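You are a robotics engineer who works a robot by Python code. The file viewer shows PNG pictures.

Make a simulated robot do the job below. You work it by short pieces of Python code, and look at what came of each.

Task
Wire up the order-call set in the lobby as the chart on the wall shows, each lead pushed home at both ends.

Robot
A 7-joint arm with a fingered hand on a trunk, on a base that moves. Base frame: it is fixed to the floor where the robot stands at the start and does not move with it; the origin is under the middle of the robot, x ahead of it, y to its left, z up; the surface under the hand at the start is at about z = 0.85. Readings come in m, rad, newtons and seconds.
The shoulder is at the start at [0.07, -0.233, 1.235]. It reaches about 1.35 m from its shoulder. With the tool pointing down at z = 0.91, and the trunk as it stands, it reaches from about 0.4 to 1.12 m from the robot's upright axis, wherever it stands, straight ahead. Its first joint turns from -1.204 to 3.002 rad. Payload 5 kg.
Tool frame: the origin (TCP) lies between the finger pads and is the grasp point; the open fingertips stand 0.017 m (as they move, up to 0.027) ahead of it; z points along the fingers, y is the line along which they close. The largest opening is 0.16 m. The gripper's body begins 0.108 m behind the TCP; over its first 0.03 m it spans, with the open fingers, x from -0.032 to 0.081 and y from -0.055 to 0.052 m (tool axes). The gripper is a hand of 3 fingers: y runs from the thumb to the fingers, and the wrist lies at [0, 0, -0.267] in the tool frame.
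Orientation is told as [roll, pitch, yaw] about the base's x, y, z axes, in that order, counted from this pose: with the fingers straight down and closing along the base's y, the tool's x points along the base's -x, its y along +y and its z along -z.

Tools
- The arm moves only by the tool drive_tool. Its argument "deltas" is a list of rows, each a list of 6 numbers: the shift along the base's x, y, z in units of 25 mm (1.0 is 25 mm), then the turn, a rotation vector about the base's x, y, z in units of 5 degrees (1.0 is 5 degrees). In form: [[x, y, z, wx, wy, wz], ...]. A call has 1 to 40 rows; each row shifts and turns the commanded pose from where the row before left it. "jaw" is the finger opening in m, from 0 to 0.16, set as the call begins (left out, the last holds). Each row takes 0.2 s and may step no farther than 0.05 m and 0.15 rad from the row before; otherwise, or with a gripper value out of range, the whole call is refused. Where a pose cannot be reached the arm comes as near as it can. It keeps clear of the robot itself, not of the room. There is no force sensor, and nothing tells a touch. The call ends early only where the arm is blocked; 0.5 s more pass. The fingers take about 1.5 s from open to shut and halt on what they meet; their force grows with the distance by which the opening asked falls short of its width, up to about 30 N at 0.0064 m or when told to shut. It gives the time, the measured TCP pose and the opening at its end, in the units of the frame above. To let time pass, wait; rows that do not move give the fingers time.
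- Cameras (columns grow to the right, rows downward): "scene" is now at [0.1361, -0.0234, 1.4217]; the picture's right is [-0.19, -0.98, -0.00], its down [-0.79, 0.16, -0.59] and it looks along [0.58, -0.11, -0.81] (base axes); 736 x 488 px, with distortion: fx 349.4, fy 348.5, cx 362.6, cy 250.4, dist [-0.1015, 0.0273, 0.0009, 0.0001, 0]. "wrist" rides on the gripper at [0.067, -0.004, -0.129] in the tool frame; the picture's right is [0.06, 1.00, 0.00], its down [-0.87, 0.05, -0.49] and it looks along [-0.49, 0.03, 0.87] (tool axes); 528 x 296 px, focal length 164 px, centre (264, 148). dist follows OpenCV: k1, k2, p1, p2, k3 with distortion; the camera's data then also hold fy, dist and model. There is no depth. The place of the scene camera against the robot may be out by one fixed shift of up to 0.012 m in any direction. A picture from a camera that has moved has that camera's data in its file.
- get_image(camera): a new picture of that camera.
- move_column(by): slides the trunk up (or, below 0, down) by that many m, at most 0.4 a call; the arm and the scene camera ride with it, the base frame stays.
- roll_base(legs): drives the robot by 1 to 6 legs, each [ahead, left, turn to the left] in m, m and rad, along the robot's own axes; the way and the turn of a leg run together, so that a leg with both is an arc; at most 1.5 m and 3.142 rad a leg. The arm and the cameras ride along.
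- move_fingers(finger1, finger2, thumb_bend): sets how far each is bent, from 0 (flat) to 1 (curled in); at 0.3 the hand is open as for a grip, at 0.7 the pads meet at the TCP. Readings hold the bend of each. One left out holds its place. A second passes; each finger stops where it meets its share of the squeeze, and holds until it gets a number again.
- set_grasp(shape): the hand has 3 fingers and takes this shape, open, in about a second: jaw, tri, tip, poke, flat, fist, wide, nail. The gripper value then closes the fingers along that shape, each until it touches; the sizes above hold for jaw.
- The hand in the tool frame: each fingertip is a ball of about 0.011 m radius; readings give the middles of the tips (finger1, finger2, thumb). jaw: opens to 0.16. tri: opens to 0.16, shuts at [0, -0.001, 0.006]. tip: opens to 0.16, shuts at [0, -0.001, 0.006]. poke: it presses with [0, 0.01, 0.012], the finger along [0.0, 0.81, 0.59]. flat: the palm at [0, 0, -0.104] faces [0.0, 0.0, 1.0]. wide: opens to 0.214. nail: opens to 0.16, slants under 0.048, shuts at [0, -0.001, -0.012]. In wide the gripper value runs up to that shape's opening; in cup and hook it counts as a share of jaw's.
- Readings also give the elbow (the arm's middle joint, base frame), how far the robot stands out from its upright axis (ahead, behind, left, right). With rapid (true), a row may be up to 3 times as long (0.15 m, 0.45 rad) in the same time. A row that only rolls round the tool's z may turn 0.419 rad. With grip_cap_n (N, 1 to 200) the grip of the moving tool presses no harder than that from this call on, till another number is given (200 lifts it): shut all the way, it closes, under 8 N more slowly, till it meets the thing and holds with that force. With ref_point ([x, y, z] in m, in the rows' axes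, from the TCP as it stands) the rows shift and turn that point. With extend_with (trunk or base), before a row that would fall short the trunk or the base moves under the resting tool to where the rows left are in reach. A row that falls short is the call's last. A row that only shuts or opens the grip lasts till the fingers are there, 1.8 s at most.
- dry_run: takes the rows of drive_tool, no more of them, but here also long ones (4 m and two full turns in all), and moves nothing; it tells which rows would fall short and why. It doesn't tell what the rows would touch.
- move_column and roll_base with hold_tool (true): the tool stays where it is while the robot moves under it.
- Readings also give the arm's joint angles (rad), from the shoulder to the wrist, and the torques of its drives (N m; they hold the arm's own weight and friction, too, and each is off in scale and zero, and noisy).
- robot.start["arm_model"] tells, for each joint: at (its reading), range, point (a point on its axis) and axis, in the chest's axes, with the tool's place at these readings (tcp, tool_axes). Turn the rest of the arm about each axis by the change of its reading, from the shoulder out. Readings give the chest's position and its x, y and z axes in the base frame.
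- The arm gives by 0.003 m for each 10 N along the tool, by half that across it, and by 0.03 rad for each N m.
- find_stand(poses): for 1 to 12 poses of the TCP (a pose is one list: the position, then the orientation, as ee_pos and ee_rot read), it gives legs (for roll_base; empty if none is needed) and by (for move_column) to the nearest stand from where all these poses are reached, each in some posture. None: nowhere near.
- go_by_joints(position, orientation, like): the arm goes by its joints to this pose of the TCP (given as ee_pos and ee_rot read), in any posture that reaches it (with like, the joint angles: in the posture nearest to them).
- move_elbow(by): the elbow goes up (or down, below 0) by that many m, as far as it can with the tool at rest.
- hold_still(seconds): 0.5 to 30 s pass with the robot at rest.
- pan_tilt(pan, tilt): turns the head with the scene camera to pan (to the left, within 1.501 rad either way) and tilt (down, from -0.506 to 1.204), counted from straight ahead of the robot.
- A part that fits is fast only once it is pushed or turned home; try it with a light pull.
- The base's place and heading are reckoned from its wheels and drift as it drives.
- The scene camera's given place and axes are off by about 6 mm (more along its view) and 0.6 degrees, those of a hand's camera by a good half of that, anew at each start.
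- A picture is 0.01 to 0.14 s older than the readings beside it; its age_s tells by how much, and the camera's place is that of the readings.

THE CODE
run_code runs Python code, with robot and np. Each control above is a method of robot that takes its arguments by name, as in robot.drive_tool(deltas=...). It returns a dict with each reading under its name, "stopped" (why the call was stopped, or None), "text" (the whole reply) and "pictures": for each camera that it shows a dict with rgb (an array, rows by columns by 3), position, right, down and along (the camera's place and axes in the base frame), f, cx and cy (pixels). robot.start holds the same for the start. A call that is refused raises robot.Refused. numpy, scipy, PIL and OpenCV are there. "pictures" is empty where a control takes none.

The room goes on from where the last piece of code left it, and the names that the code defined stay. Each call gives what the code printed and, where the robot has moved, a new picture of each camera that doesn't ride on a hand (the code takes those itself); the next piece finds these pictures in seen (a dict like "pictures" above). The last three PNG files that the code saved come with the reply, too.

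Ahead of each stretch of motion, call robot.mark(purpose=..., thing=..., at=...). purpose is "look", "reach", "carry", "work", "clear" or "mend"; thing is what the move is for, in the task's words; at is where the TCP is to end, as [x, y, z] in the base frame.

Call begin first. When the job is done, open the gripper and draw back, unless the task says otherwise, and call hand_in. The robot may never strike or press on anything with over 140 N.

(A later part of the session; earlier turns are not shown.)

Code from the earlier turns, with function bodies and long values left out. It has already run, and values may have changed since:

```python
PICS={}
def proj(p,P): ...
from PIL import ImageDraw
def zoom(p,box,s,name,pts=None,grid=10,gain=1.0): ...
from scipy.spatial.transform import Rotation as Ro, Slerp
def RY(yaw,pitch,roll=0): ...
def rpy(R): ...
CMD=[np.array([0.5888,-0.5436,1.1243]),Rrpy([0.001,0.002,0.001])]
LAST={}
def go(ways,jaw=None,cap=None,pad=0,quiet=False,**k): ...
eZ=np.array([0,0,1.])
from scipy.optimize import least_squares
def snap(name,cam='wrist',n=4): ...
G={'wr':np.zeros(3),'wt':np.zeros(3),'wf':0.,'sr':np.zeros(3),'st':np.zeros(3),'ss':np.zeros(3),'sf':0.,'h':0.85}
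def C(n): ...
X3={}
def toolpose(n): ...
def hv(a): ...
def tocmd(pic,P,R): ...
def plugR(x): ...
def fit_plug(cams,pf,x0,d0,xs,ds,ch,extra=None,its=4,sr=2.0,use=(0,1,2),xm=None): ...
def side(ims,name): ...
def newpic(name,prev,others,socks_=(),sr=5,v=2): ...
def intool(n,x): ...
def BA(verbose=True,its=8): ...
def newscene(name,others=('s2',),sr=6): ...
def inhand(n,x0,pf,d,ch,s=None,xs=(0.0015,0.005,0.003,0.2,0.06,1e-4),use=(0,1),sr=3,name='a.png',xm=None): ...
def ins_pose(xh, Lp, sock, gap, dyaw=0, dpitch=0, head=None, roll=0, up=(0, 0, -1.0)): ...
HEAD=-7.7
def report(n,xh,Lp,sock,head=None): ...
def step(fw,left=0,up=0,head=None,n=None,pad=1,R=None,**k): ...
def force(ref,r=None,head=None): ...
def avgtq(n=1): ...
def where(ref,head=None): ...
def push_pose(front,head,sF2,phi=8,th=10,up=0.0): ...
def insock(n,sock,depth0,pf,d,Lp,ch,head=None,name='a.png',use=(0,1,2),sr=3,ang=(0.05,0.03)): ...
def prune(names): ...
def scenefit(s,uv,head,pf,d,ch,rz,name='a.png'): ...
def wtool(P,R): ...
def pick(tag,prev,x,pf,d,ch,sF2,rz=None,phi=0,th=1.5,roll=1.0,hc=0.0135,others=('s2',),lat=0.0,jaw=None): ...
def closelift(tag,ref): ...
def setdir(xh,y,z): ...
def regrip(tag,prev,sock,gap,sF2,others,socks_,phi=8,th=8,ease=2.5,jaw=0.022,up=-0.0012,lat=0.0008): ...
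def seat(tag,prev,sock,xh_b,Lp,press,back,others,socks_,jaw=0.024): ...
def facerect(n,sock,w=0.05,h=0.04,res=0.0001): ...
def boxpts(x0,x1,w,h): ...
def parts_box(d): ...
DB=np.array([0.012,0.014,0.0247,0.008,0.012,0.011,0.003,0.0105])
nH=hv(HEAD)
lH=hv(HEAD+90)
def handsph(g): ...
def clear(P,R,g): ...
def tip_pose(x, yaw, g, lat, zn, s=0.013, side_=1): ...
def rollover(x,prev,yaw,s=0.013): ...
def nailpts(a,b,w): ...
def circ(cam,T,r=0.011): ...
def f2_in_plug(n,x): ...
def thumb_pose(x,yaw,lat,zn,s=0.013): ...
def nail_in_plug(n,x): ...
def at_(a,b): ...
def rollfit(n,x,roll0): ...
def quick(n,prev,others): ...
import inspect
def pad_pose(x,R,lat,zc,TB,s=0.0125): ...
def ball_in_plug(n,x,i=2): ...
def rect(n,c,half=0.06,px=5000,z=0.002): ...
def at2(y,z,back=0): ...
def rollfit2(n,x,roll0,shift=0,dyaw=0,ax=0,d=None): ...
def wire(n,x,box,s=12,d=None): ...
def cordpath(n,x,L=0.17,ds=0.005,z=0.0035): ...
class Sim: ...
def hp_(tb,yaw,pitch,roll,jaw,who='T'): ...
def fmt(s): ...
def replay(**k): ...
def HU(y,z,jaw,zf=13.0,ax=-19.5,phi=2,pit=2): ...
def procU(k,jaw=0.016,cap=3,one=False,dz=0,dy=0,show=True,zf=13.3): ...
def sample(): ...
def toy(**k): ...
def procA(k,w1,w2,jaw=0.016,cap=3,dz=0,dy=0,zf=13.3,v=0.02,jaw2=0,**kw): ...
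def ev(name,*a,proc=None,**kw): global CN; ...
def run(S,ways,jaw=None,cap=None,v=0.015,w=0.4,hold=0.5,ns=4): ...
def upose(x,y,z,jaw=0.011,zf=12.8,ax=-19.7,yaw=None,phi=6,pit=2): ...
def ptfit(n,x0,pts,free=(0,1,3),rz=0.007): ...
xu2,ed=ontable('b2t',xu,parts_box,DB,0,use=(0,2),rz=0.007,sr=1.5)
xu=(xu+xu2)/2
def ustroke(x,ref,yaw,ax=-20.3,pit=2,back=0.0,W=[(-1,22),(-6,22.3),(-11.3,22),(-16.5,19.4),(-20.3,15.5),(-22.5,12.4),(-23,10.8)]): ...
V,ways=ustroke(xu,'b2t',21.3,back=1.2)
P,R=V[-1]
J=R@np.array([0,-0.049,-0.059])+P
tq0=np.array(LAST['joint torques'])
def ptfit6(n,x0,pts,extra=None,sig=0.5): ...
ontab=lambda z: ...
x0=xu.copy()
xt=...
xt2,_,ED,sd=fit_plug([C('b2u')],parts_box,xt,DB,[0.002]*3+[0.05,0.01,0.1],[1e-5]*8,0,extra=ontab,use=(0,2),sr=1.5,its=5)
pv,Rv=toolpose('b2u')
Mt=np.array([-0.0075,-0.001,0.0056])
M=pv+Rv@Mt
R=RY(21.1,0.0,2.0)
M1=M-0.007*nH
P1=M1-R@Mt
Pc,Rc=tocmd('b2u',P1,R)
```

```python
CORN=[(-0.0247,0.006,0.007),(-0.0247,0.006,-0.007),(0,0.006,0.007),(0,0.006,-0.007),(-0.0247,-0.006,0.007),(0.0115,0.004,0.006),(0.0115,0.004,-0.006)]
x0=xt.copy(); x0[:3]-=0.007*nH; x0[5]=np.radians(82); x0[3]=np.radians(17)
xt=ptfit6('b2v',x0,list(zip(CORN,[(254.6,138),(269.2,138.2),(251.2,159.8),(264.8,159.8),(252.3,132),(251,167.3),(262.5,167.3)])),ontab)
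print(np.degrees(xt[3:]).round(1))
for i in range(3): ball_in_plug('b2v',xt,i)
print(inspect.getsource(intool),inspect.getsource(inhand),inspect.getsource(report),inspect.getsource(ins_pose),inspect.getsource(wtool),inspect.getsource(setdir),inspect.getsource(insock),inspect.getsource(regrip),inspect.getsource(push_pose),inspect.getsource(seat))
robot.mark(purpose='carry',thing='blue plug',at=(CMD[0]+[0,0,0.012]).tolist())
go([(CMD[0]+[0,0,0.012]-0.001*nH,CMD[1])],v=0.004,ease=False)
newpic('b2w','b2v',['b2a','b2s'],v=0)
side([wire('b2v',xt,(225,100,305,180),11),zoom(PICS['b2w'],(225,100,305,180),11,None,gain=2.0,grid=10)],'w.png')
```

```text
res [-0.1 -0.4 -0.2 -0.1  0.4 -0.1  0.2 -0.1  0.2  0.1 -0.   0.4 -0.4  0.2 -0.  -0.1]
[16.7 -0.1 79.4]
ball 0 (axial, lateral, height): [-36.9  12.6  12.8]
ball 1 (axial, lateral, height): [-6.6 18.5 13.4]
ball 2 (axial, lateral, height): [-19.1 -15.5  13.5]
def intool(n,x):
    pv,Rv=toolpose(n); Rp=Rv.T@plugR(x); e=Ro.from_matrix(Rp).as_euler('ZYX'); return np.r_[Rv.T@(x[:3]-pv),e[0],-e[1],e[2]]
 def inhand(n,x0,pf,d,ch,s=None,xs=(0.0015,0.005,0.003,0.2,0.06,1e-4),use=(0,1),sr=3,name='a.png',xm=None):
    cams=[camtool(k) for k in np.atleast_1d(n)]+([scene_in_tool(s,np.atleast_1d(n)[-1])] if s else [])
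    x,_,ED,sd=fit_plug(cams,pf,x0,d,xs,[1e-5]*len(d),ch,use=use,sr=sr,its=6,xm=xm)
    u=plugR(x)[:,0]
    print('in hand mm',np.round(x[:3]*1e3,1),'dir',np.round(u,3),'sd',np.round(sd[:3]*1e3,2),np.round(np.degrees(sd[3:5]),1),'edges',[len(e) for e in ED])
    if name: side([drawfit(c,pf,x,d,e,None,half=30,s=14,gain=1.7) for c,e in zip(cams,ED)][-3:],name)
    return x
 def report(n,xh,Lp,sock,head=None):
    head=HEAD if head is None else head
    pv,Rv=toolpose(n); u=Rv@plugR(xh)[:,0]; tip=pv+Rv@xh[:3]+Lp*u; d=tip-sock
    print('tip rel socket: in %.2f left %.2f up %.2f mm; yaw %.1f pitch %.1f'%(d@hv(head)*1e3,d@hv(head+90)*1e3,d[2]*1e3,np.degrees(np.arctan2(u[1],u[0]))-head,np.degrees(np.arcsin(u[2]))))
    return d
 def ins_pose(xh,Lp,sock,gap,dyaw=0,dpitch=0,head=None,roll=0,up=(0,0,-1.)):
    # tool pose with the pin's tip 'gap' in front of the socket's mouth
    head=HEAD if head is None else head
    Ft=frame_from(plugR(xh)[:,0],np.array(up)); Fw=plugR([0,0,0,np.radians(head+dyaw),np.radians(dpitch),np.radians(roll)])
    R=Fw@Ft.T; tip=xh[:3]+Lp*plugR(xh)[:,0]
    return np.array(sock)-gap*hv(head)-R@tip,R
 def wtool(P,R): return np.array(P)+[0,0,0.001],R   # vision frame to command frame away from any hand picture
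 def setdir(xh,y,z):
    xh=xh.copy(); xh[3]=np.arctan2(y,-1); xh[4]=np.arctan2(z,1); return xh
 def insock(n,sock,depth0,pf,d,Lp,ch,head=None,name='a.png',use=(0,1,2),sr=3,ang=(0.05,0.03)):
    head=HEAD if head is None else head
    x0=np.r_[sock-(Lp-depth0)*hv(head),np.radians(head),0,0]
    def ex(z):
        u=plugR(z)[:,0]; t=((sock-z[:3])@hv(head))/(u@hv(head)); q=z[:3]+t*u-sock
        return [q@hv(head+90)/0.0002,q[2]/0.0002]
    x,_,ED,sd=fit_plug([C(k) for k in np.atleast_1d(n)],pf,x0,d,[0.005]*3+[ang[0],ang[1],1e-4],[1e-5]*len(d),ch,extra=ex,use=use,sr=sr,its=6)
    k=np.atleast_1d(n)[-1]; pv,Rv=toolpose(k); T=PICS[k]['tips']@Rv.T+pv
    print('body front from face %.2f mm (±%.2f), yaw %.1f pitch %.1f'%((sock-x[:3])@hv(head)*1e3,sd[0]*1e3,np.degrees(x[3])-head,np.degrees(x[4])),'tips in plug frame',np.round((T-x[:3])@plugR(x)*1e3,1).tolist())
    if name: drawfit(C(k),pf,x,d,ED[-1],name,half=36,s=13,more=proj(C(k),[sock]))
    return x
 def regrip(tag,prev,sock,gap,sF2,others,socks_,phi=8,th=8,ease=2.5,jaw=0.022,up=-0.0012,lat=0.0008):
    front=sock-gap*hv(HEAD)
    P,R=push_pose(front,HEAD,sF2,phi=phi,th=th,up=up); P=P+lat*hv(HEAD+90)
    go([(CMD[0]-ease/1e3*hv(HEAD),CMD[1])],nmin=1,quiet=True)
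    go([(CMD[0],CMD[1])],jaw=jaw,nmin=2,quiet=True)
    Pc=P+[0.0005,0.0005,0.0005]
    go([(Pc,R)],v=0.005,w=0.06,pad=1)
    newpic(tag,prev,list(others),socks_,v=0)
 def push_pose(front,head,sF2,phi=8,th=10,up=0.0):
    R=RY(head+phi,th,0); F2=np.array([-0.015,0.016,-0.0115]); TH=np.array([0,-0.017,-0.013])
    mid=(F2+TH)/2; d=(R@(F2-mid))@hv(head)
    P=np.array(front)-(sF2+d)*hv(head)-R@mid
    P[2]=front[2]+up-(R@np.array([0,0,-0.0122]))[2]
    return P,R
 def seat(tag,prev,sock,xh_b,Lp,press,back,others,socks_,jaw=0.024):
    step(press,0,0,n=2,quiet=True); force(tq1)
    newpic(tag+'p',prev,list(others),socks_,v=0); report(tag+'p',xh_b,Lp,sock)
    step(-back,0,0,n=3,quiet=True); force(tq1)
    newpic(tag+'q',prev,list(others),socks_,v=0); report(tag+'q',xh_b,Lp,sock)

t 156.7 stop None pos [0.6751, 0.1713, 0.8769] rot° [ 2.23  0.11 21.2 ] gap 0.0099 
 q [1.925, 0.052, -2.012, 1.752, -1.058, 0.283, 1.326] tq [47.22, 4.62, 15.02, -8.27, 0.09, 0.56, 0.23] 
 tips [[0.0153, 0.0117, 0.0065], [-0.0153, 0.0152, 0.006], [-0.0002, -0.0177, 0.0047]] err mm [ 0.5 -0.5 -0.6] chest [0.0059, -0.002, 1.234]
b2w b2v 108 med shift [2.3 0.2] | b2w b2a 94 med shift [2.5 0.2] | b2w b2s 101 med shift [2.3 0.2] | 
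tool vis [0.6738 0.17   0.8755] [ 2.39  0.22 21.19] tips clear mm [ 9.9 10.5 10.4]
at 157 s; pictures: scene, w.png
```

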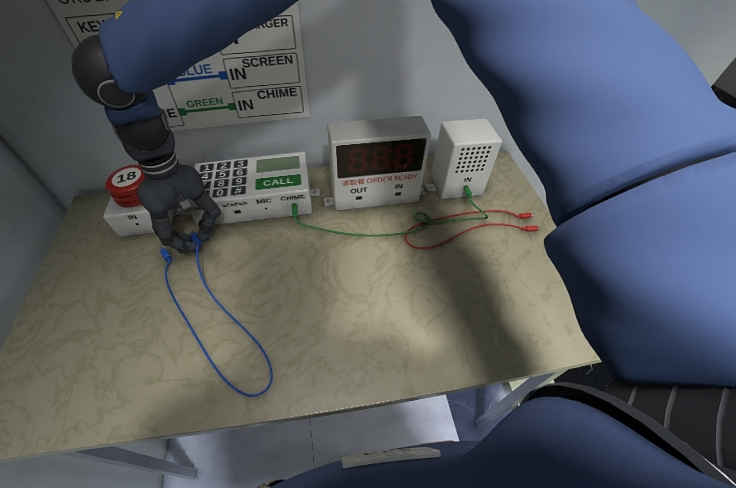

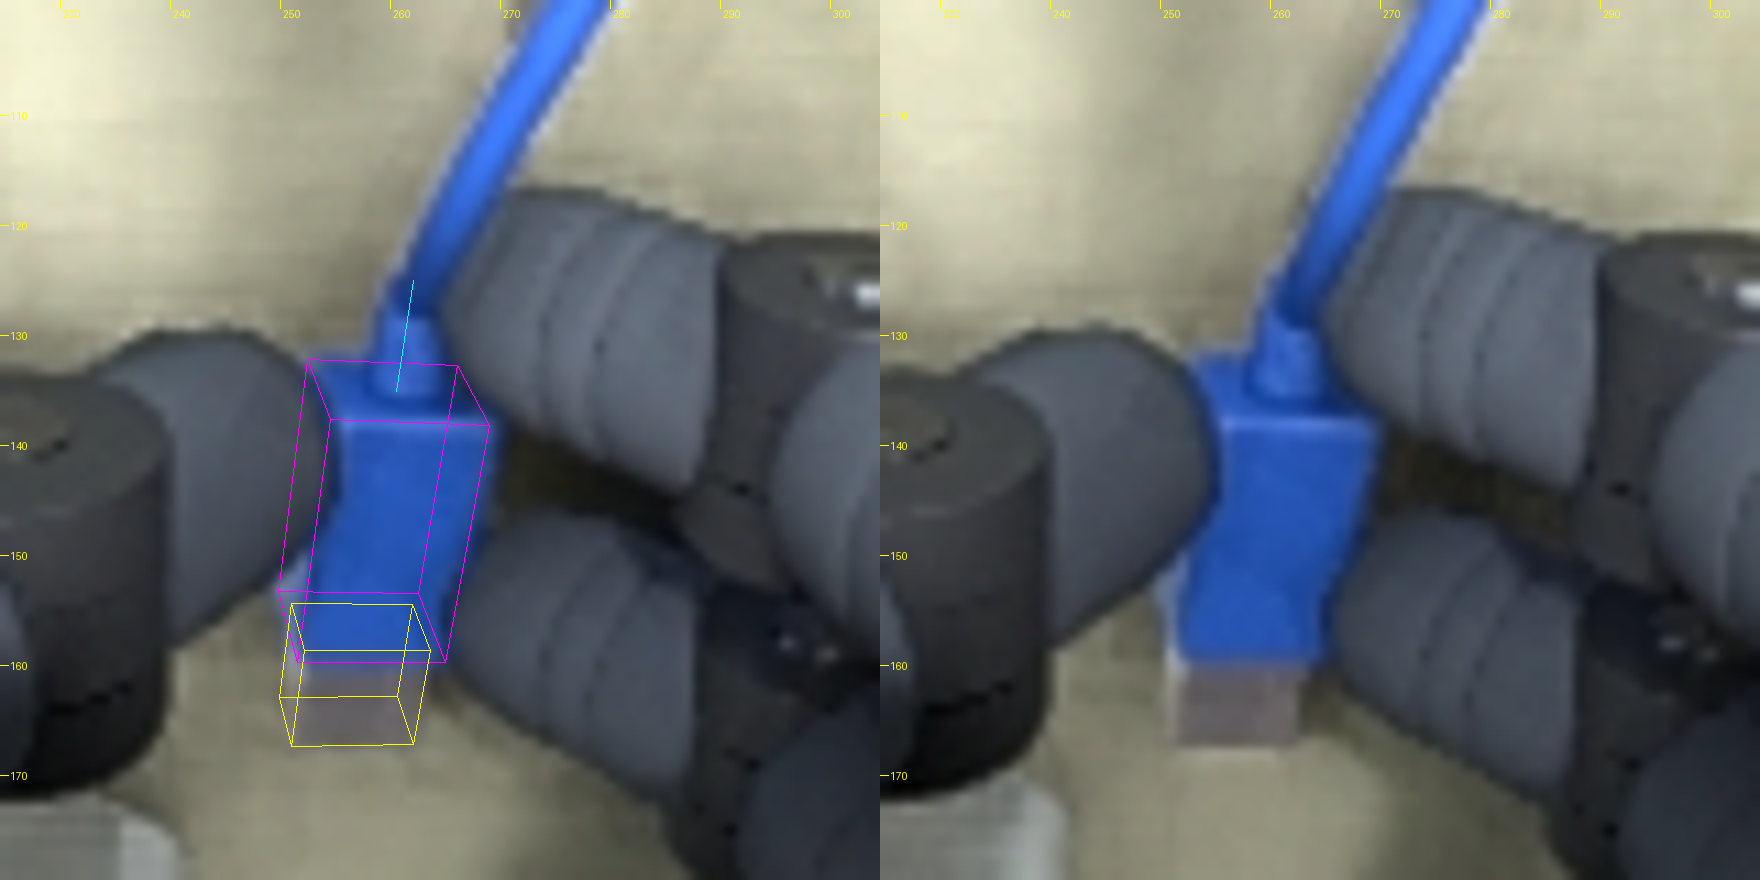

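```python
xh=intool('b2v',xt); print('in hand',xh[:3],np.degrees(xh[3:]))
LB=0.0115
def ins_box(xh,sock,gap,dyaw=0,dpitch=0,roll=90):
    Rw=plugR([0,0,0,np.radians(HEAD+dyaw),np.radians(dpitch),np.radians(roll)]); R=Rw@plugR(xh).T
    return np.array(sock)-gap*nH-R@(xh[:3]+LB*plugR(xh)[:,0]),R
SK=X3['kscreen']; P,R=ins_box(xh,SK,0.012); print(SK,SK@nH,SK[2]-G['h'],P,np.degrees(rpy(R)))
Pc,Rc=tocmd('b2w',P,R)
robot.mark(purpose='carry',thing='blue plug to keypad SCREEN',at=Pc.tolist())
go([(CMD[0]+[0,0,0.005]-0.002*nH,CMD[1])],jaw=0.0,cap=12,nmin=3,ease=False,quiet=True)
a=snap('tmp',n=1)['rgb'][125:170,245:275].astype(float); b=PICS['b2w']['rgb'][125:170,245:275].astype(float)
blue=lambda z:(z[...,2]-z[...,0])>40
iou=(blue(a)&blue(b)).sum()/(blue(a)|blue(b)).sum(); print('iou',iou,LAST['fingertips'])
if iou>0.85:
    Pm=(CMD[0]+Pc)/2-0.008*nH; Pm[2]=Pc[2]-0.003; Rm=RY(5,0,6)
    go([(Pm,Rm),(Pc-0.004*nH+0.012*lH,Rc),(Pc,Rc)],v=0.014,w=0.08,smooth=1,pad=1)
newpic('k2a','b2w',['k1a','k1b','b2a'],['kscreen'],v=0); report('k2a',xh,LB,SK)
side([zoom(PICS[k],(215,110,305,200),7,None,gain=2.0,grid=10) for k in['b2w','tmp','k2a']],'w.png'); del PICS['tmp']
```

```text
in hand [-0.0205 -0.004   0.0116] [-175.4922   -0.1026 -102.6833]
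[0.7151 0.0739 0.8845] 0.6987571678619848 0.035872533202700674 [0.6712 0.0796 0.8963] [12.653  -0.889  -3.2794]
iou 0.9133663366336634 [[0.0154, 0.0108, 0.0058], [-0.0153, 0.0152, 0.006], [-0.0003, -0.0156, 0.0038]]
t 160.2 stop None pos [0.6712, 0.0804, 0.8989] rot° [12.49 -0.69 -3.32] gap 0.0085 
 q [1.894, 0.347, -1.955, 1.962, -0.993, 0.143, 1.681] tq [46.71, 0.46, 16.64, -6.34, 0.79, 0.5, 0.26] 
 tips [[0.0154, 0.0108, 0.0058], [-0.0153, 0.0152, 0.006], [-0.0003, -0.0156, 0.0038]] err mm [-1.  -0.8  0.9] chest [0.0062, -0.0031, 1.235]
k2a b2w 65 med shift [ 0.5 -1.3] | k2a k1a 11 med shift [ 0.4 -1. ] | k2a k1b 16 med shift [ 0.2 -0.8] | k2a b2a 63 med shift [ 0.4 -1.3] | 
tool vis [0.6714 0.0799 0.8973] [12.53 -0.64 -3.34] tips clear mm [34.2 35.3 30.6]
tip rel socket: in -11.93 left 0.26 up 0.83 mm; yaw -0.1 pitch -0.2
at 160 s; pictures: scene, w.png
```

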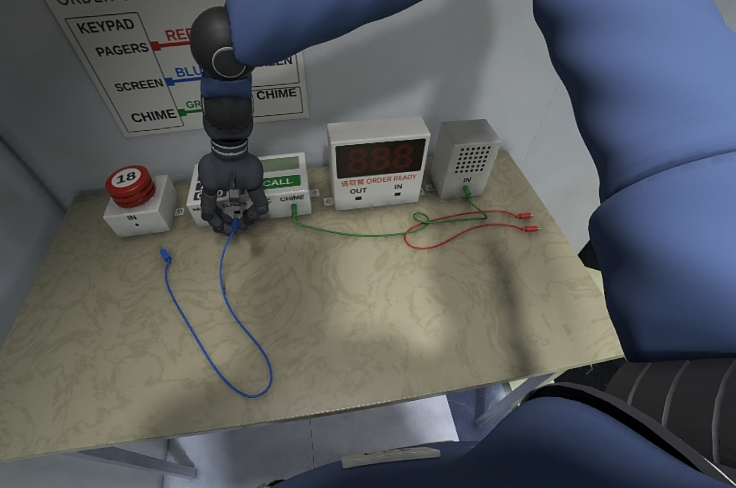

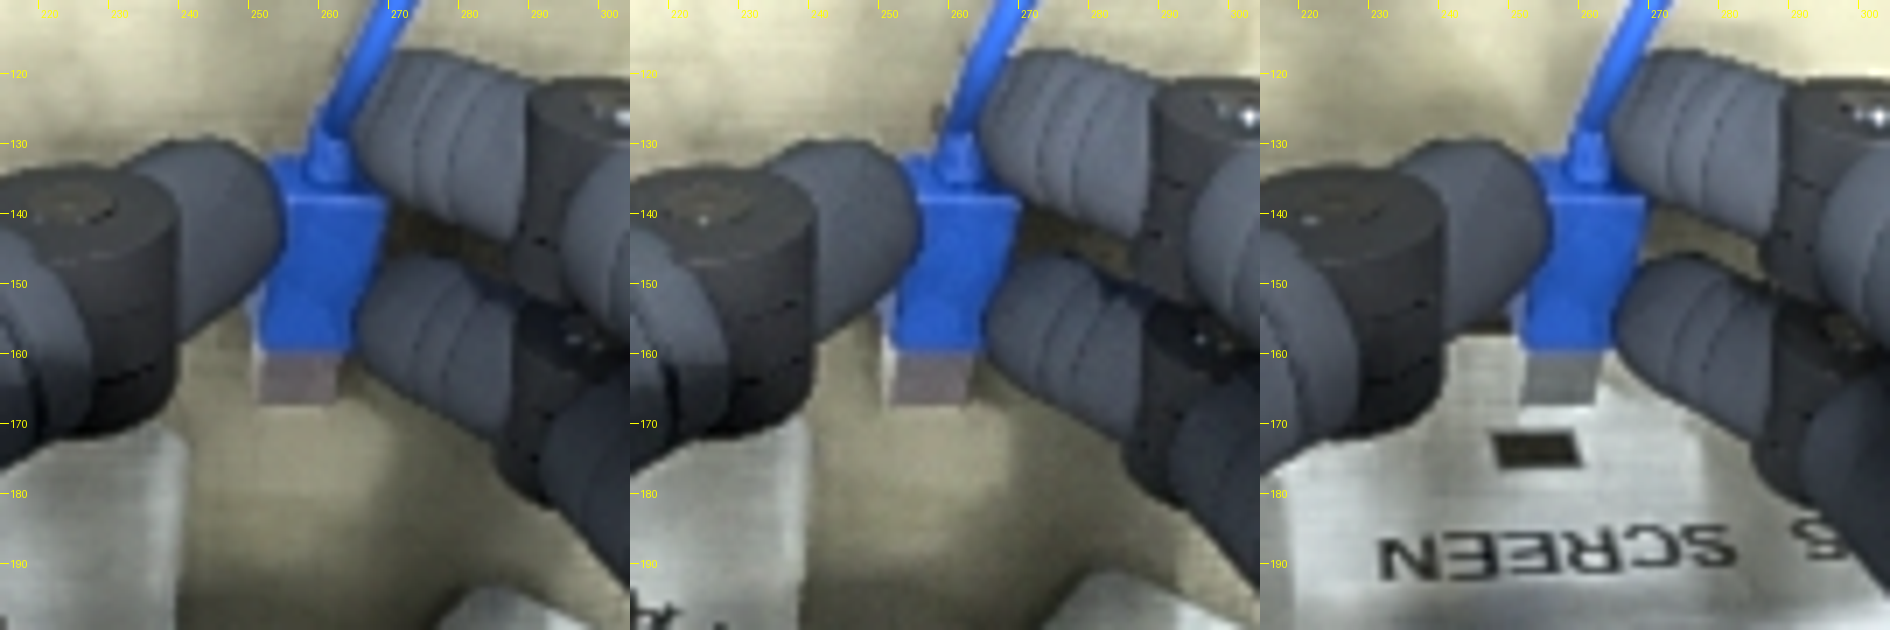

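```python
snap('k2a',n=10); newscene('s19'); BA(0)
pv,Rv=toolpose('k2a')
def toworld(n,xh):
    pv,Rv=toolpose(n); e=Ro.from_matrix(Rv@plugR(xh)).as_euler('ZYX'); return np.r_[pv+Rv@xh[:3],e[0],-e[1],e[2]]
xw=toworld('k2a',xh)
def sockwire(im,n,sock,box,s,w=0.0138,h=0.010,x=None):
    dr=ImageDraw.Draw(im)
    def pt(P): q=proj(C(n),P)[0]; return ((q[0]-box[0]+.5)*s,(q[1]-box[1]+.5)*s)
    cs=[(1,1),(-1,1),(-1,-1),(1,-1),(1,1)]
    dr.line([pt(sock+a*w/2*lH+b*h/2*eZ) for a,b in cs],fill=(0,255,0))
    if x is not None:
        R=plugR(x); t=((sock-x[:3])@nH)/(R[:,0]@nH); dr.line([pt(x[:3]+R@np.array([t,a*0.004,b*0.006])) for a,b in cs],fill=(255,0,0))
    return im
box=(236,122,282,182)
im0=zoom(PICS['k2a'],box,18,None,gain=1.6,grid=5)
im1=sockwire(wire('k2a',xw,box,18),'k2a',SK,box,18,x=xw)
side([im0,im1],'w.png')
c=proj(C('s19'),xw[:3])[0]; bs=(int(c[0]-18),int(c[1]-18),int(c[0]+18),int(c[1]+18))
side([zoom(PICS['s19'],bs,22,None,gain=2.0),sockwire(wire('s19',xw,bs,22),'s19',SK,bs,22)],'w2.png')
```

```text
s19 s2 706 med shift [0.1 0. ] |
at 160 s; pictures: w.png, w2.png
```

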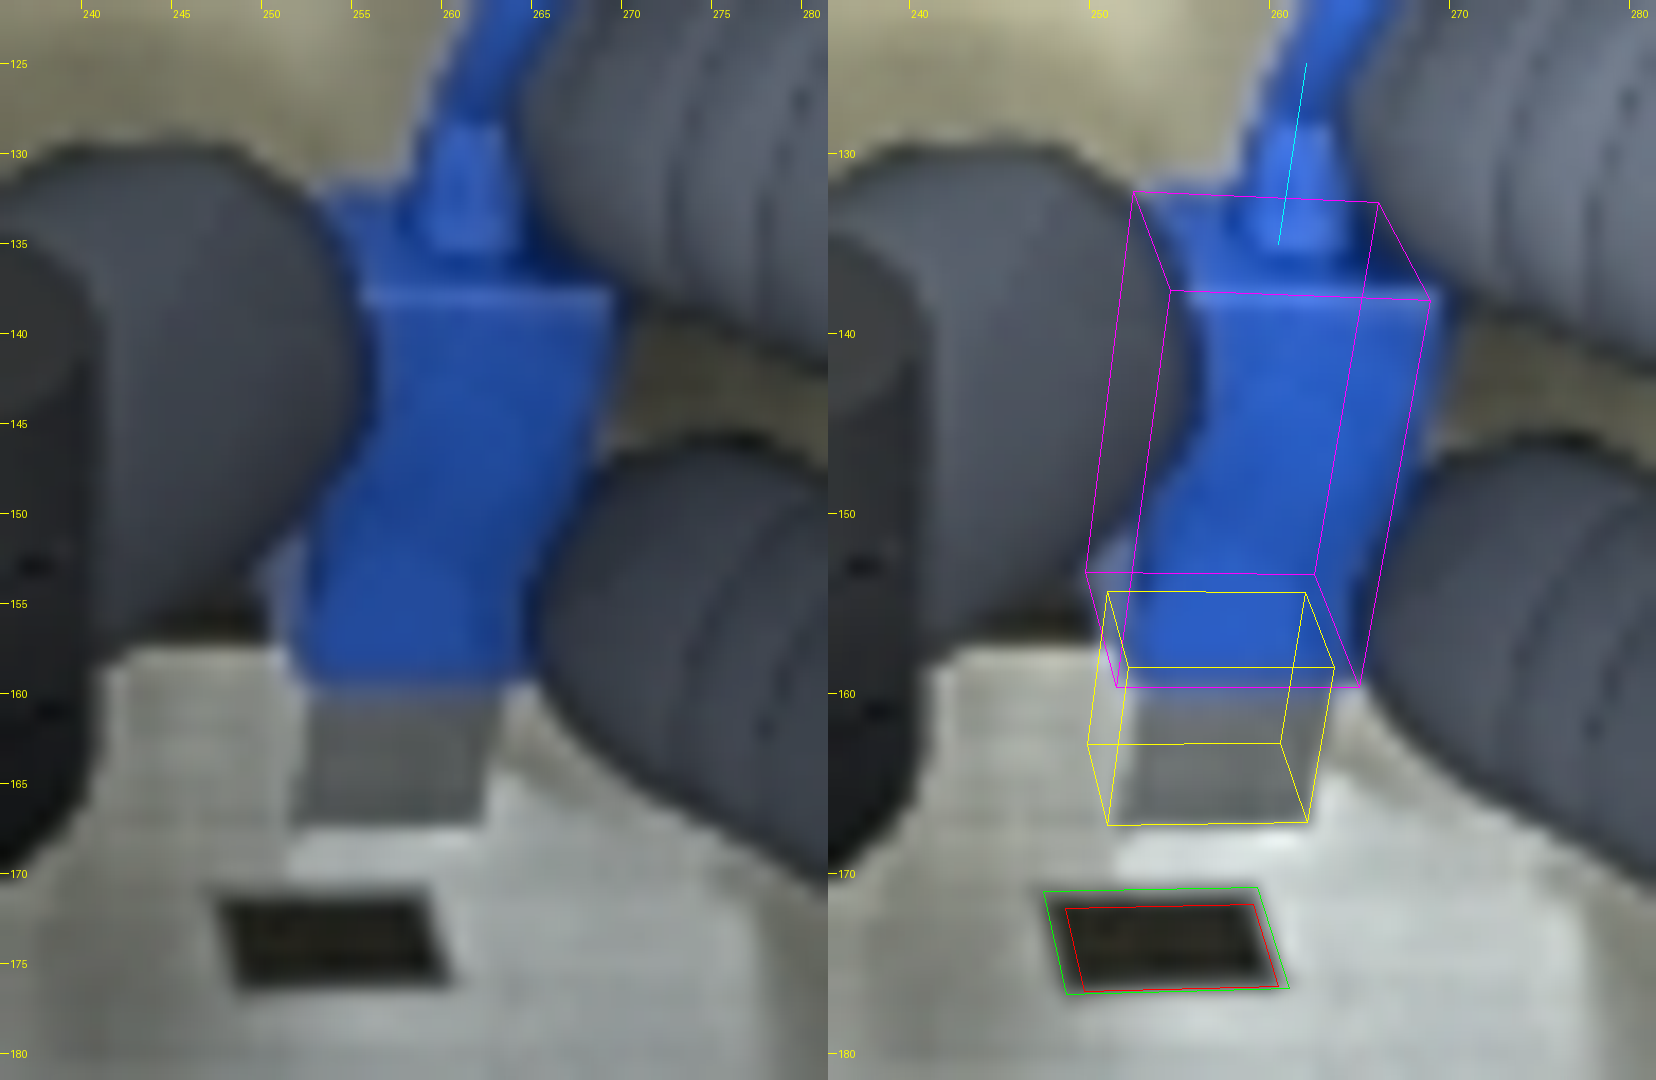

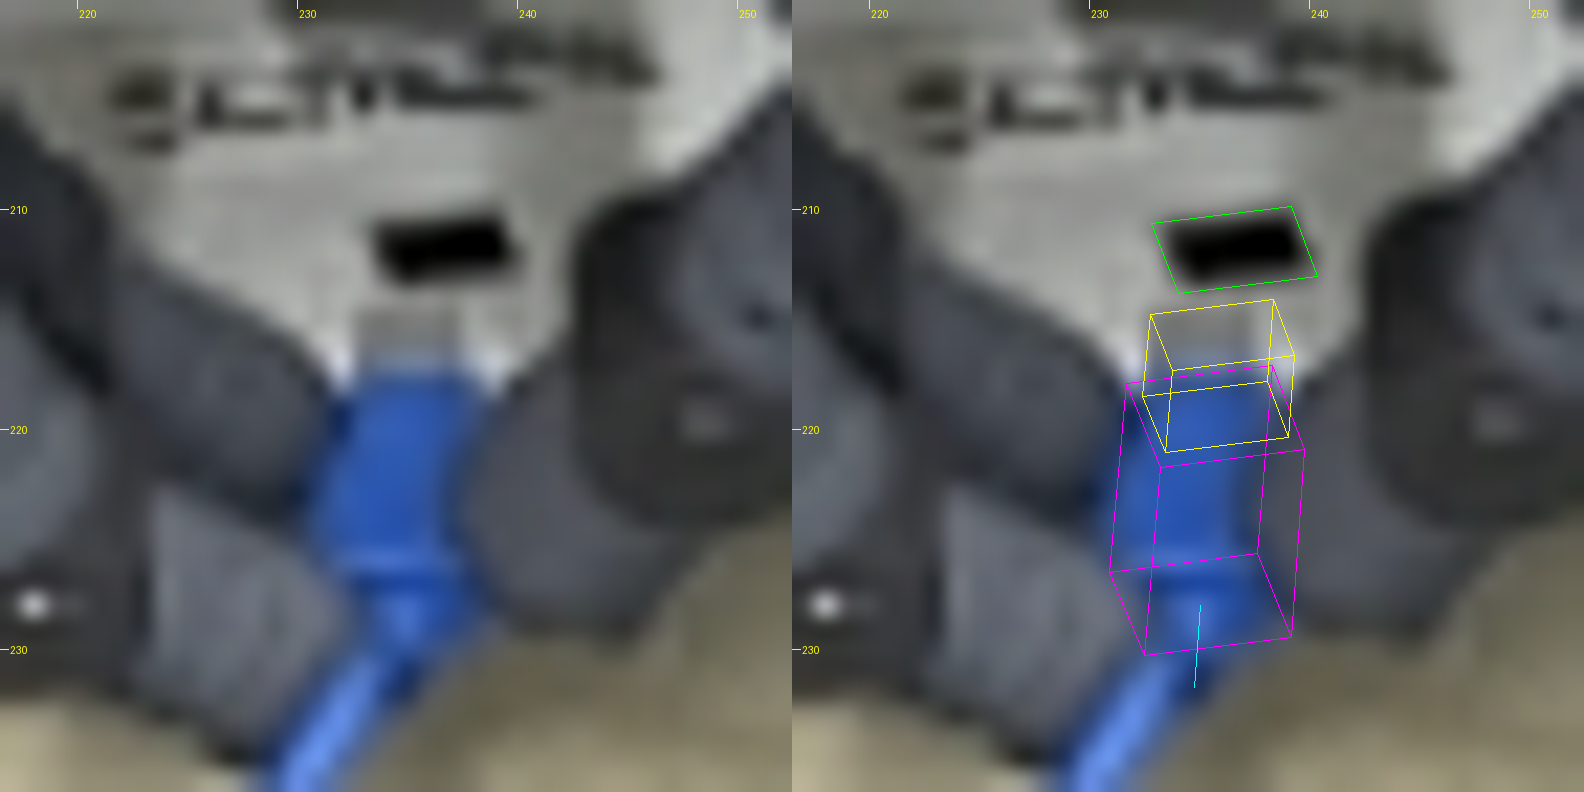

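```python
xh[1]+=0.0005
robot.mark(purpose='work',thing='blue plug into keypad SCREEN',at=(CMD[0]+0.017*nH).tolist())
step(8.5,-0.8,-1.2,n=4); tq1=np.array(LAST['joint torques'])
newpic('k2b','k2a',['k1a','k1b','b2a'],['kscreen'],v=0); SK=X3['kscreen']; report('k2b',xh,LB,SK)
def sockview(n,xh,sock,name='w.png',box=(236,122,282,182)):
    xw=toworld(n,xh); side([zoom(PICS[n],box,18,None,gain=1.6,grid=5),sockwire(wire(n,xw,box,18),n,sock,box,18,x=xw)],name)
sockview('k2b',xh,SK)
```

```text
t 161.3 stop None pos [0.6792, 0.0793, 0.8975] rot° [12.49 -0.69 -3.32] gap 0.0085 
 q [1.904, 0.346, -1.969, 1.944, -0.983, 0.157, 1.665] tq [46.62, -0.98, 16.44, -6.86, 0.9, 0.48, 0.19] 
 tips [[0.0154, 0.0108, 0.0058], [-0.0153, 0.0152, 0.006], [-0.0003, -0.0156, 0.0038]] err mm [-1.3  0.1  0.7] chest [0.0061, -0.0031, 1.2325]
k2b k2a 126 med shift [-0.8  1.9] | k2b k1a 10 med shift [0.1 1.6] | k2b k1b 11 med shift [0.2 1.7] | k2b b2a 53 med shift [-0.7  2.1] | 
tool vis [0.6804 0.0777 0.8958] [12.48 -0.6  -3.31] tips clear mm [32.7 33.8 29.1]
tip rel socket: in -2.68 left 0.10 up -0.74 mm; yaw -0.0 pitch -0.3
at 161 s; pictures: scene, w.png
```

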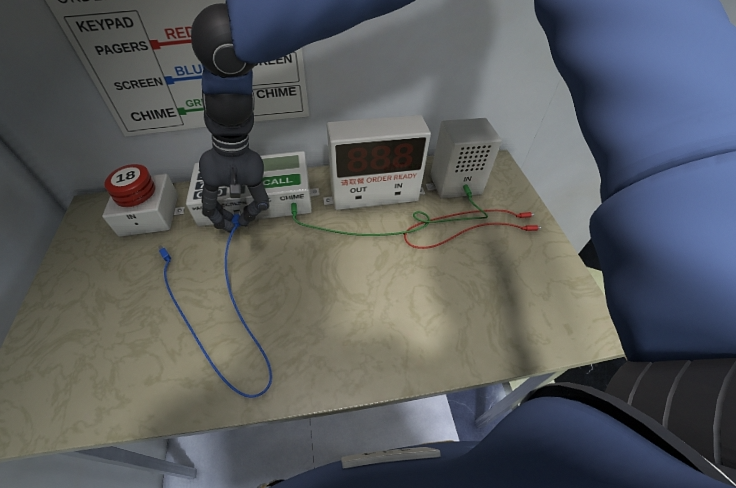

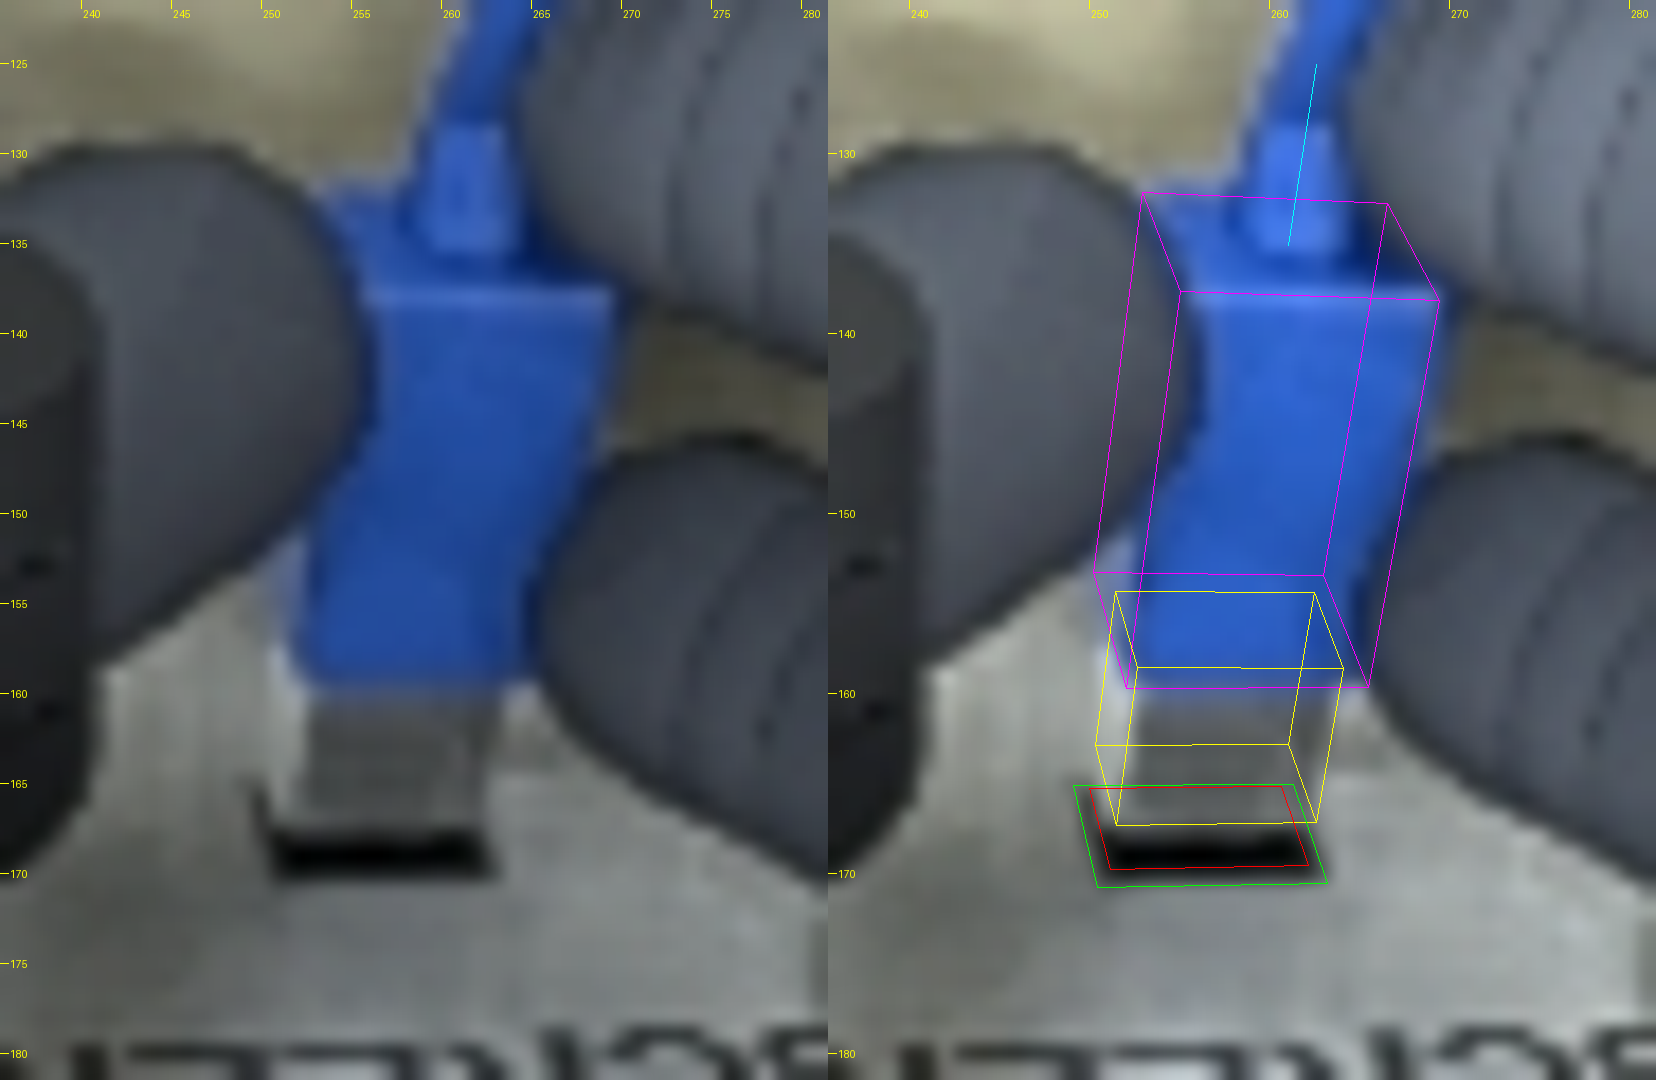

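```python
step(5.8,-0.1,1.2,n=4); force(tq1)
newpic('k2c','k2b',['k2a','b2a'],v=0); report('k2c',xh,LB,SK)
sockview('k2c',xh,SK)
```

```text
t 162.4 stop None pos [0.6841, 0.0781, 0.8982] rot° [12.49 -0.57 -3.32] gap 0.0084 
 q [1.904, 0.346, -1.969, 1.934, -0.983, 0.166, 1.656] tq [48.31, 2.47, 16.49, -8.98, 0.77, -0.22, 0.14] 
 tips [[0.0154, 0.0108, 0.0058], [-0.0153, 0.0152, 0.006], [-0.0003, -0.0156, 0.0038]] err mm [-2.2 -0.3  0.2] chest [0.0058, -0.003, 1.2325]
hand pushes: forward 3.0 left -0.8 up 1.7 N
k2c k2b 140 med shift [ 0.5 -1.9] | k2c k2a 121 med shift [ 0.6 -1.9] | k2c b2a 53 med shift [ 0.7 -2. ] | 
tool vis [0.6849 0.0768 0.8971] [12.51 -0.56 -3.24] tips clear mm [33.9 35.  30.3]
tip rel socket: in 1.84 left -0.09 up 0.49 mm; yaw 0.0 pitch -0.3
at 162 s; pictures: scene, w.png
```

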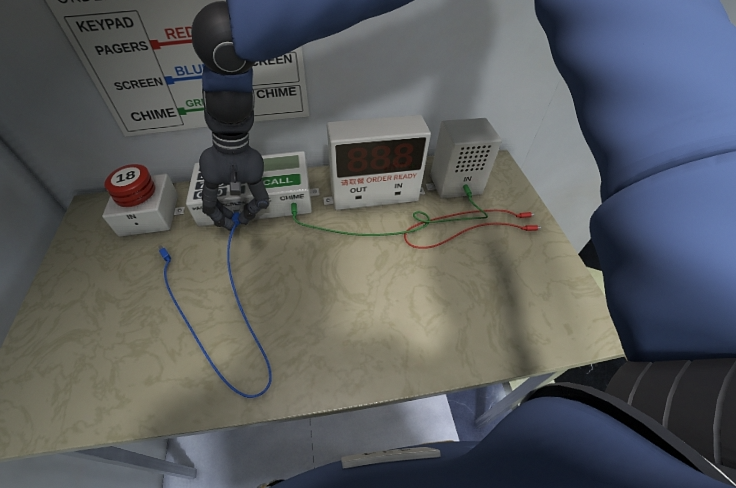

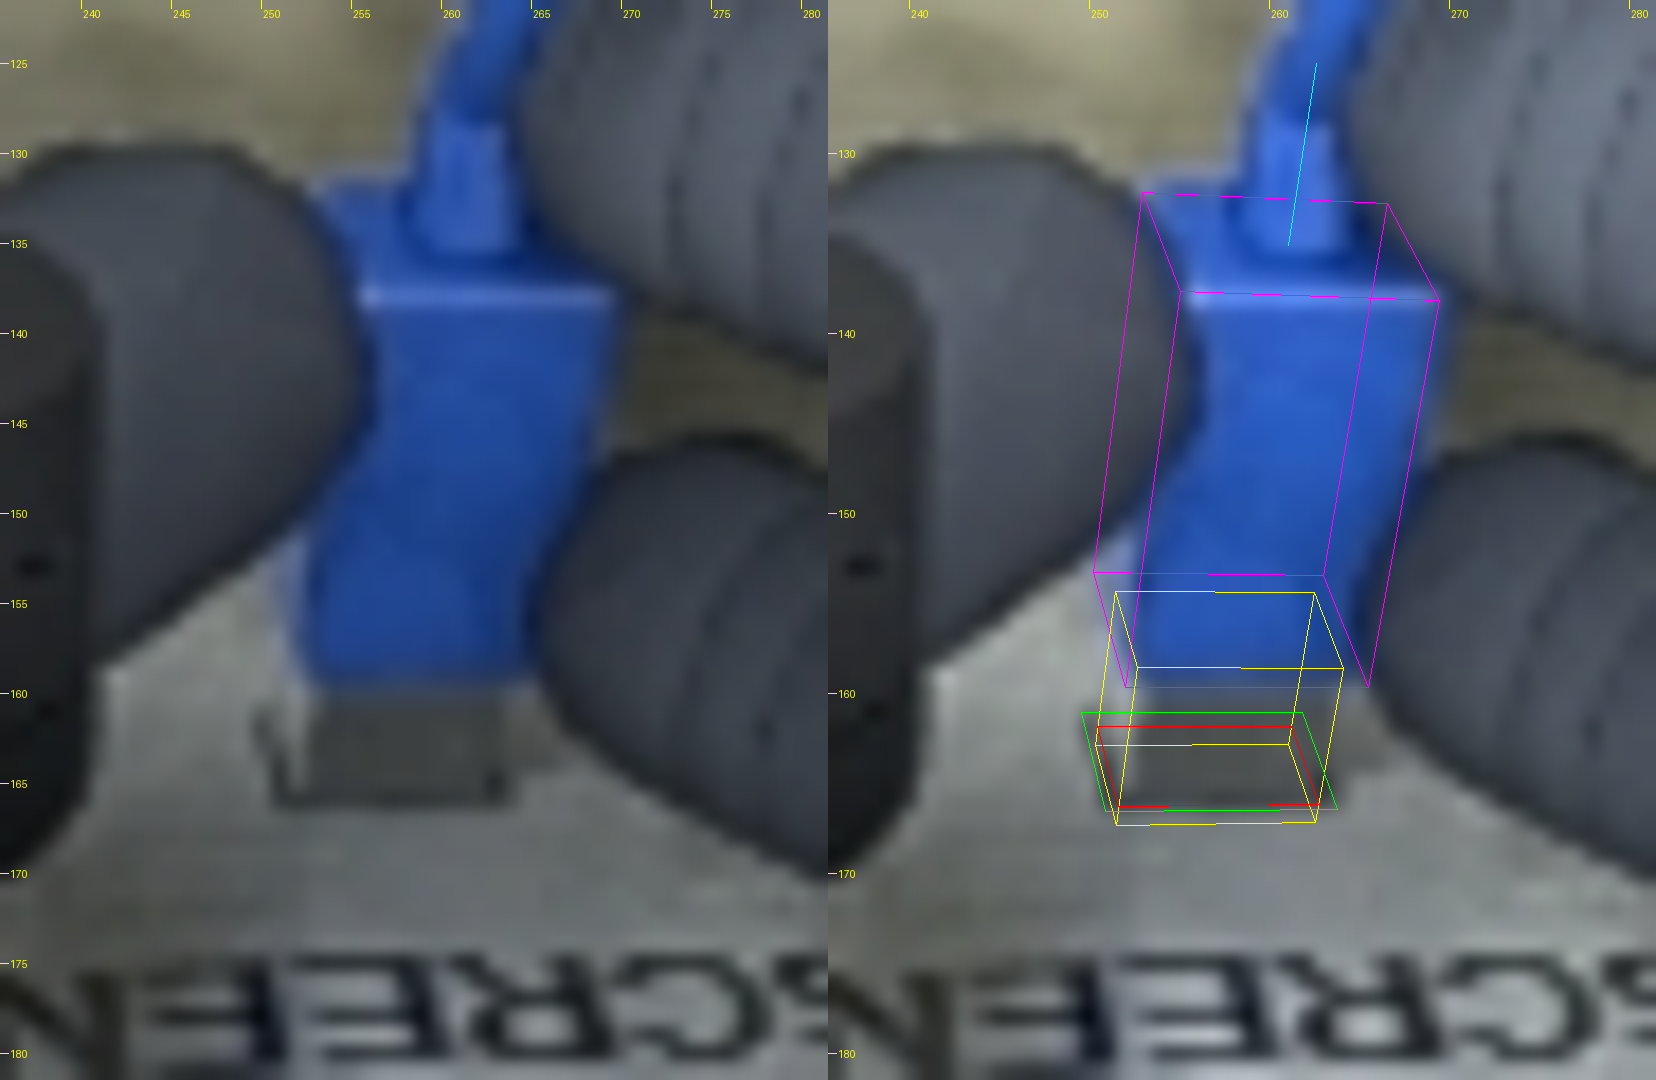

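```python
step(4.6,0,-0.3,n=3); force(tq1); where(tq1)
newpic('k2d','k2c',['k2a','b2a'],v=0); report('k2d',xh,LB,SK)
sockview('k2d',xh,SK)
```

```text
t 163.3 stop None pos [0.6895, 0.077, 0.8969] rot° [12.49 -0.57 -3.32] gap 0.0084 
 q [1.902, 0.346, -1.969, 1.925, -0.984, 0.169, 1.648] tq [47.9, 2.58, 17.61, -9.92, 0.46, -0.92, 0.33] 
 tips [[0.0154, 0.0108, 0.0058], [-0.0153, 0.0152, 0.006], [-0.0003, -0.0156, 0.0038]] err mm [-1.3 -0.8 -0.8] chest [0.0056, -0.0031, 1.2325]
hand pushes: forward 5.2 left -0.7 up 1.8 N
[-0.03, 0, 0] [ 5.  -0.8  1.9] [4.6] | forward only [5.4] [6.2]
[-0.03, 0.045, -0.02] [ 5.1 -0.7  2. ] [4.4] | forward only [5.5] [6.2]
[-0.03, 0.07, -0.05] [ 5.1 -0.8  2.1] [7.4] | forward only [5.6] [9.8]
[-0.03, 0, -0.06] [ 6.  -0.8  1.9] [5.2] | forward only [6.5] [6.8]
[-0.032, 0, -0.115] [ 7.1 -0.7  2. ] [7.7] | forward only [7.7] [9.6]
[-0.032, 0.03, -0.115] [ 6.8 -0.5  2.1] [7.8] | forward only [7.3] [10.1]
k2d k2c 131 med shift [-1.3  1.7] | k2d k2a 113 med shift [-1.3  1.7] | k2d b2a 52 med shift [-1.5  1.9] | 
tool vis [0.6885 0.0764 0.8966] [12.53 -0.47 -3.26] tips clear mm [33.4 34.4 29.8]
tip rel socket: in 5.52 left -0.06 up -0.00 mm; yaw 0.0 pitch -0.4
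at 163 s; pictures: scene, w.png
```

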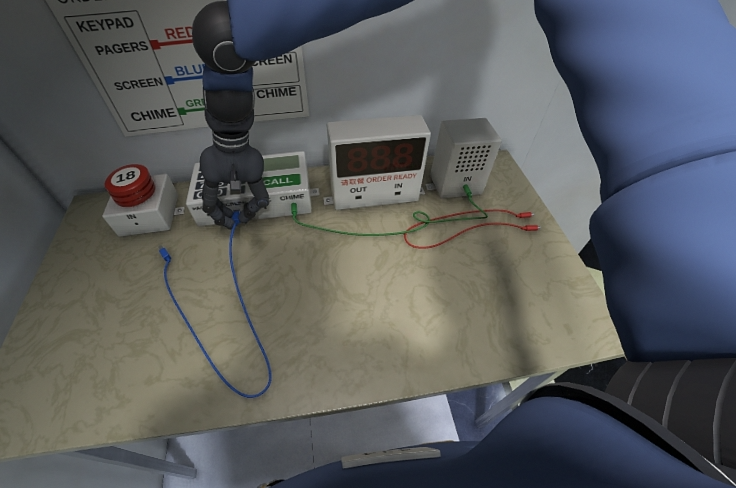

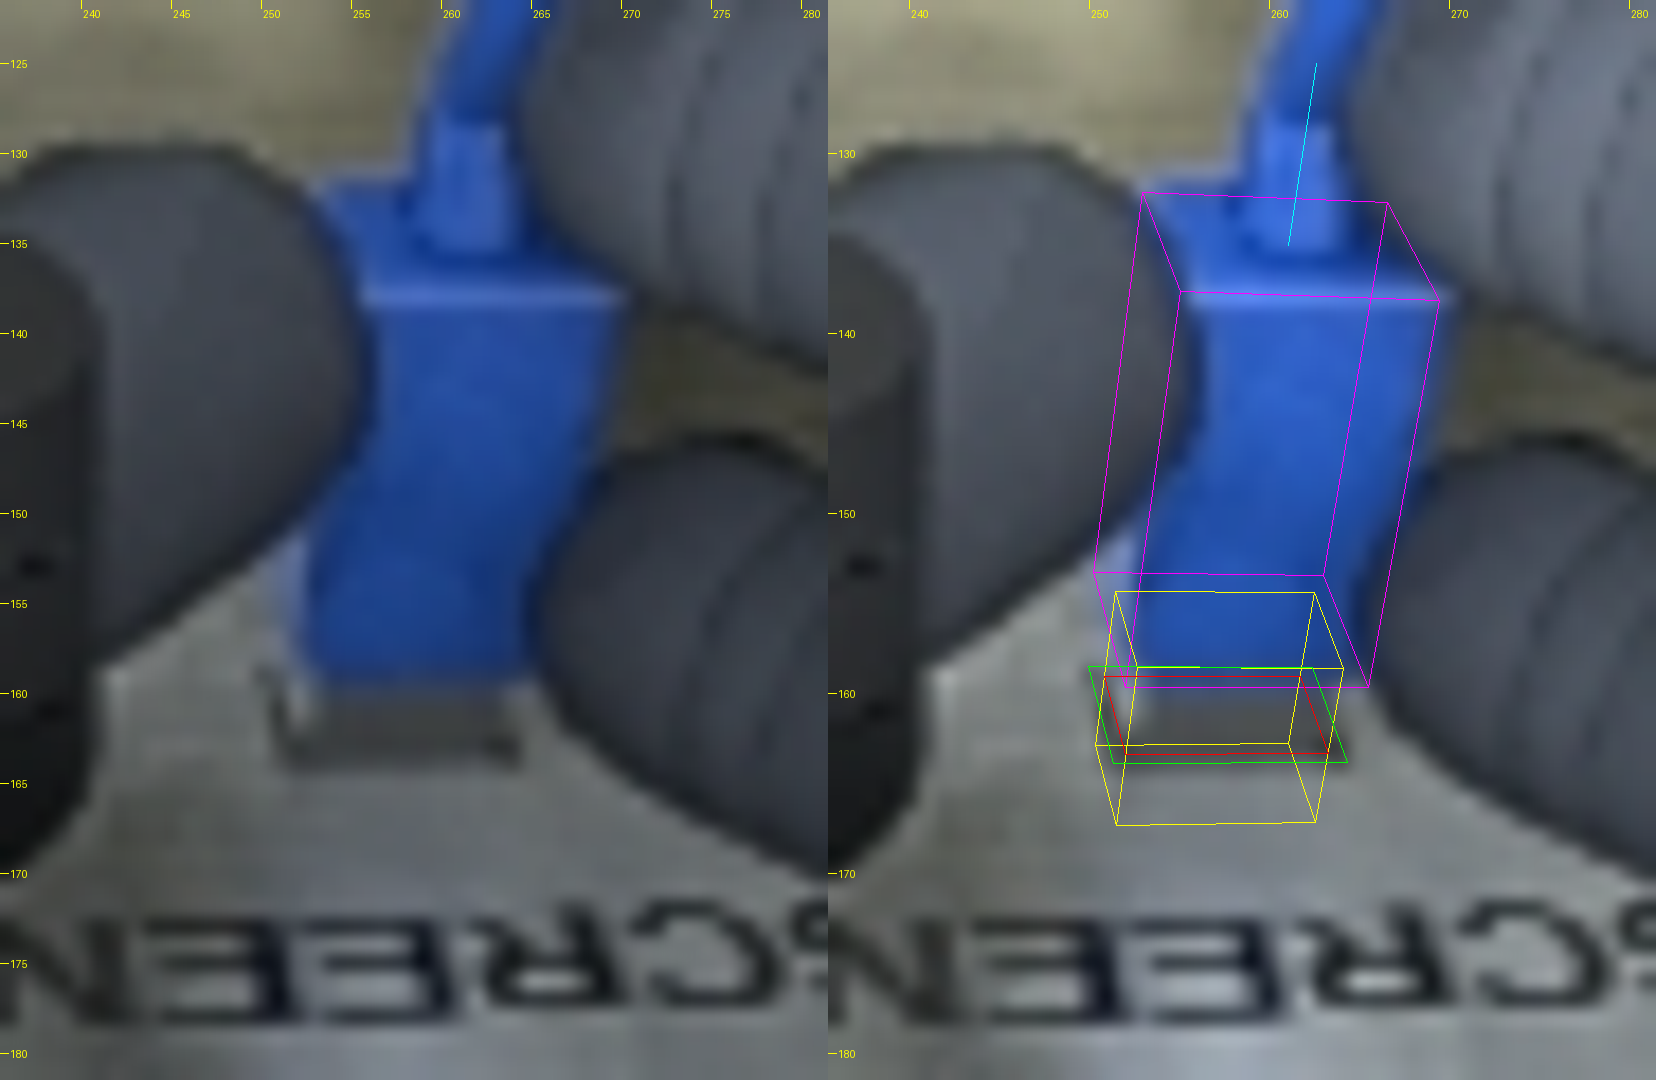

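```python
step(2.5,0,0,n=2); force(tq1); where(tq1)
newpic('k2e','k2d',['k2a','b2a'],v=0); report('k2e',xh,LB,SK)
pv,Rv=toolpose('k2e'); print('F2 ball front to face mm',(0.6986-(pv+Rv@PICS['k2e']['tips'][1])@nH-0.011)*1e3)
sockview('k2e',xh,SK)
```

```text
t 164.1 stop None pos [0.6913, 0.076, 0.8975] rot° [12.43 -0.52 -3.21] gap 0.0085 
 q [1.901, 0.347, -1.97, 1.922, -0.984, 0.171, 1.642] tq [49.54, 3.98, 16.1, -12.6, 0.06, -1.84, 0.23] 
 tips [[0.0154, 0.0108, 0.0058], [-0.0153, 0.0152, 0.006], [-0.0003, -0.0156, 0.0038]] err mm [-2.  -1.4 -0.2] chest [0.0055, -0.0037, 1.2335]
hand pushes: forward 9.1 left -1.4 up 1.1 N
[-0.03, 0, 0] [ 9.  -1.3  1.1] [1.2] | forward only [9.2] [3.5]
[-0.03, 0.045, -0.02] [ 8.9 -1.1  1.2] [8.4] | forward only [9.2] [9.4]
[-0.03, 0.07, -0.05] [ 9.  -1.1  1.6] [21.5] | forward only [9.3] [22.7]
[-0.03, 0, -0.06] [10.8 -1.3  1. ] [1.4] | forward only [11.1] [2.9]
[-0.032, 0, -0.115] [12.9 -1.1  1.1] [7.3] | forward only [13.4] [8.2]
[-0.032, 0.03, -0.115] [12.2 -0.6  1.2] [15.1] | forward only [12.6] [15.8]
k2e k2d 135 med shift [-0.1  0.1] | k2e k2a 112 med shift [ 0.  -0.1] | k2e b2a 51 med shift [ 0.  -0.2] | 
tool vis [0.6901 0.0759 0.8966] [12.54 -0.42 -3.24] tips clear mm [33.4 34.4 29.8]
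tip rel socket: in 7.09 left -0.31 up -0.11 mm; yaw 0.0 pitch -0.5
F2 ball front to face mm -0.096854698349403
at 164 s; pictures: scene, w.png
```

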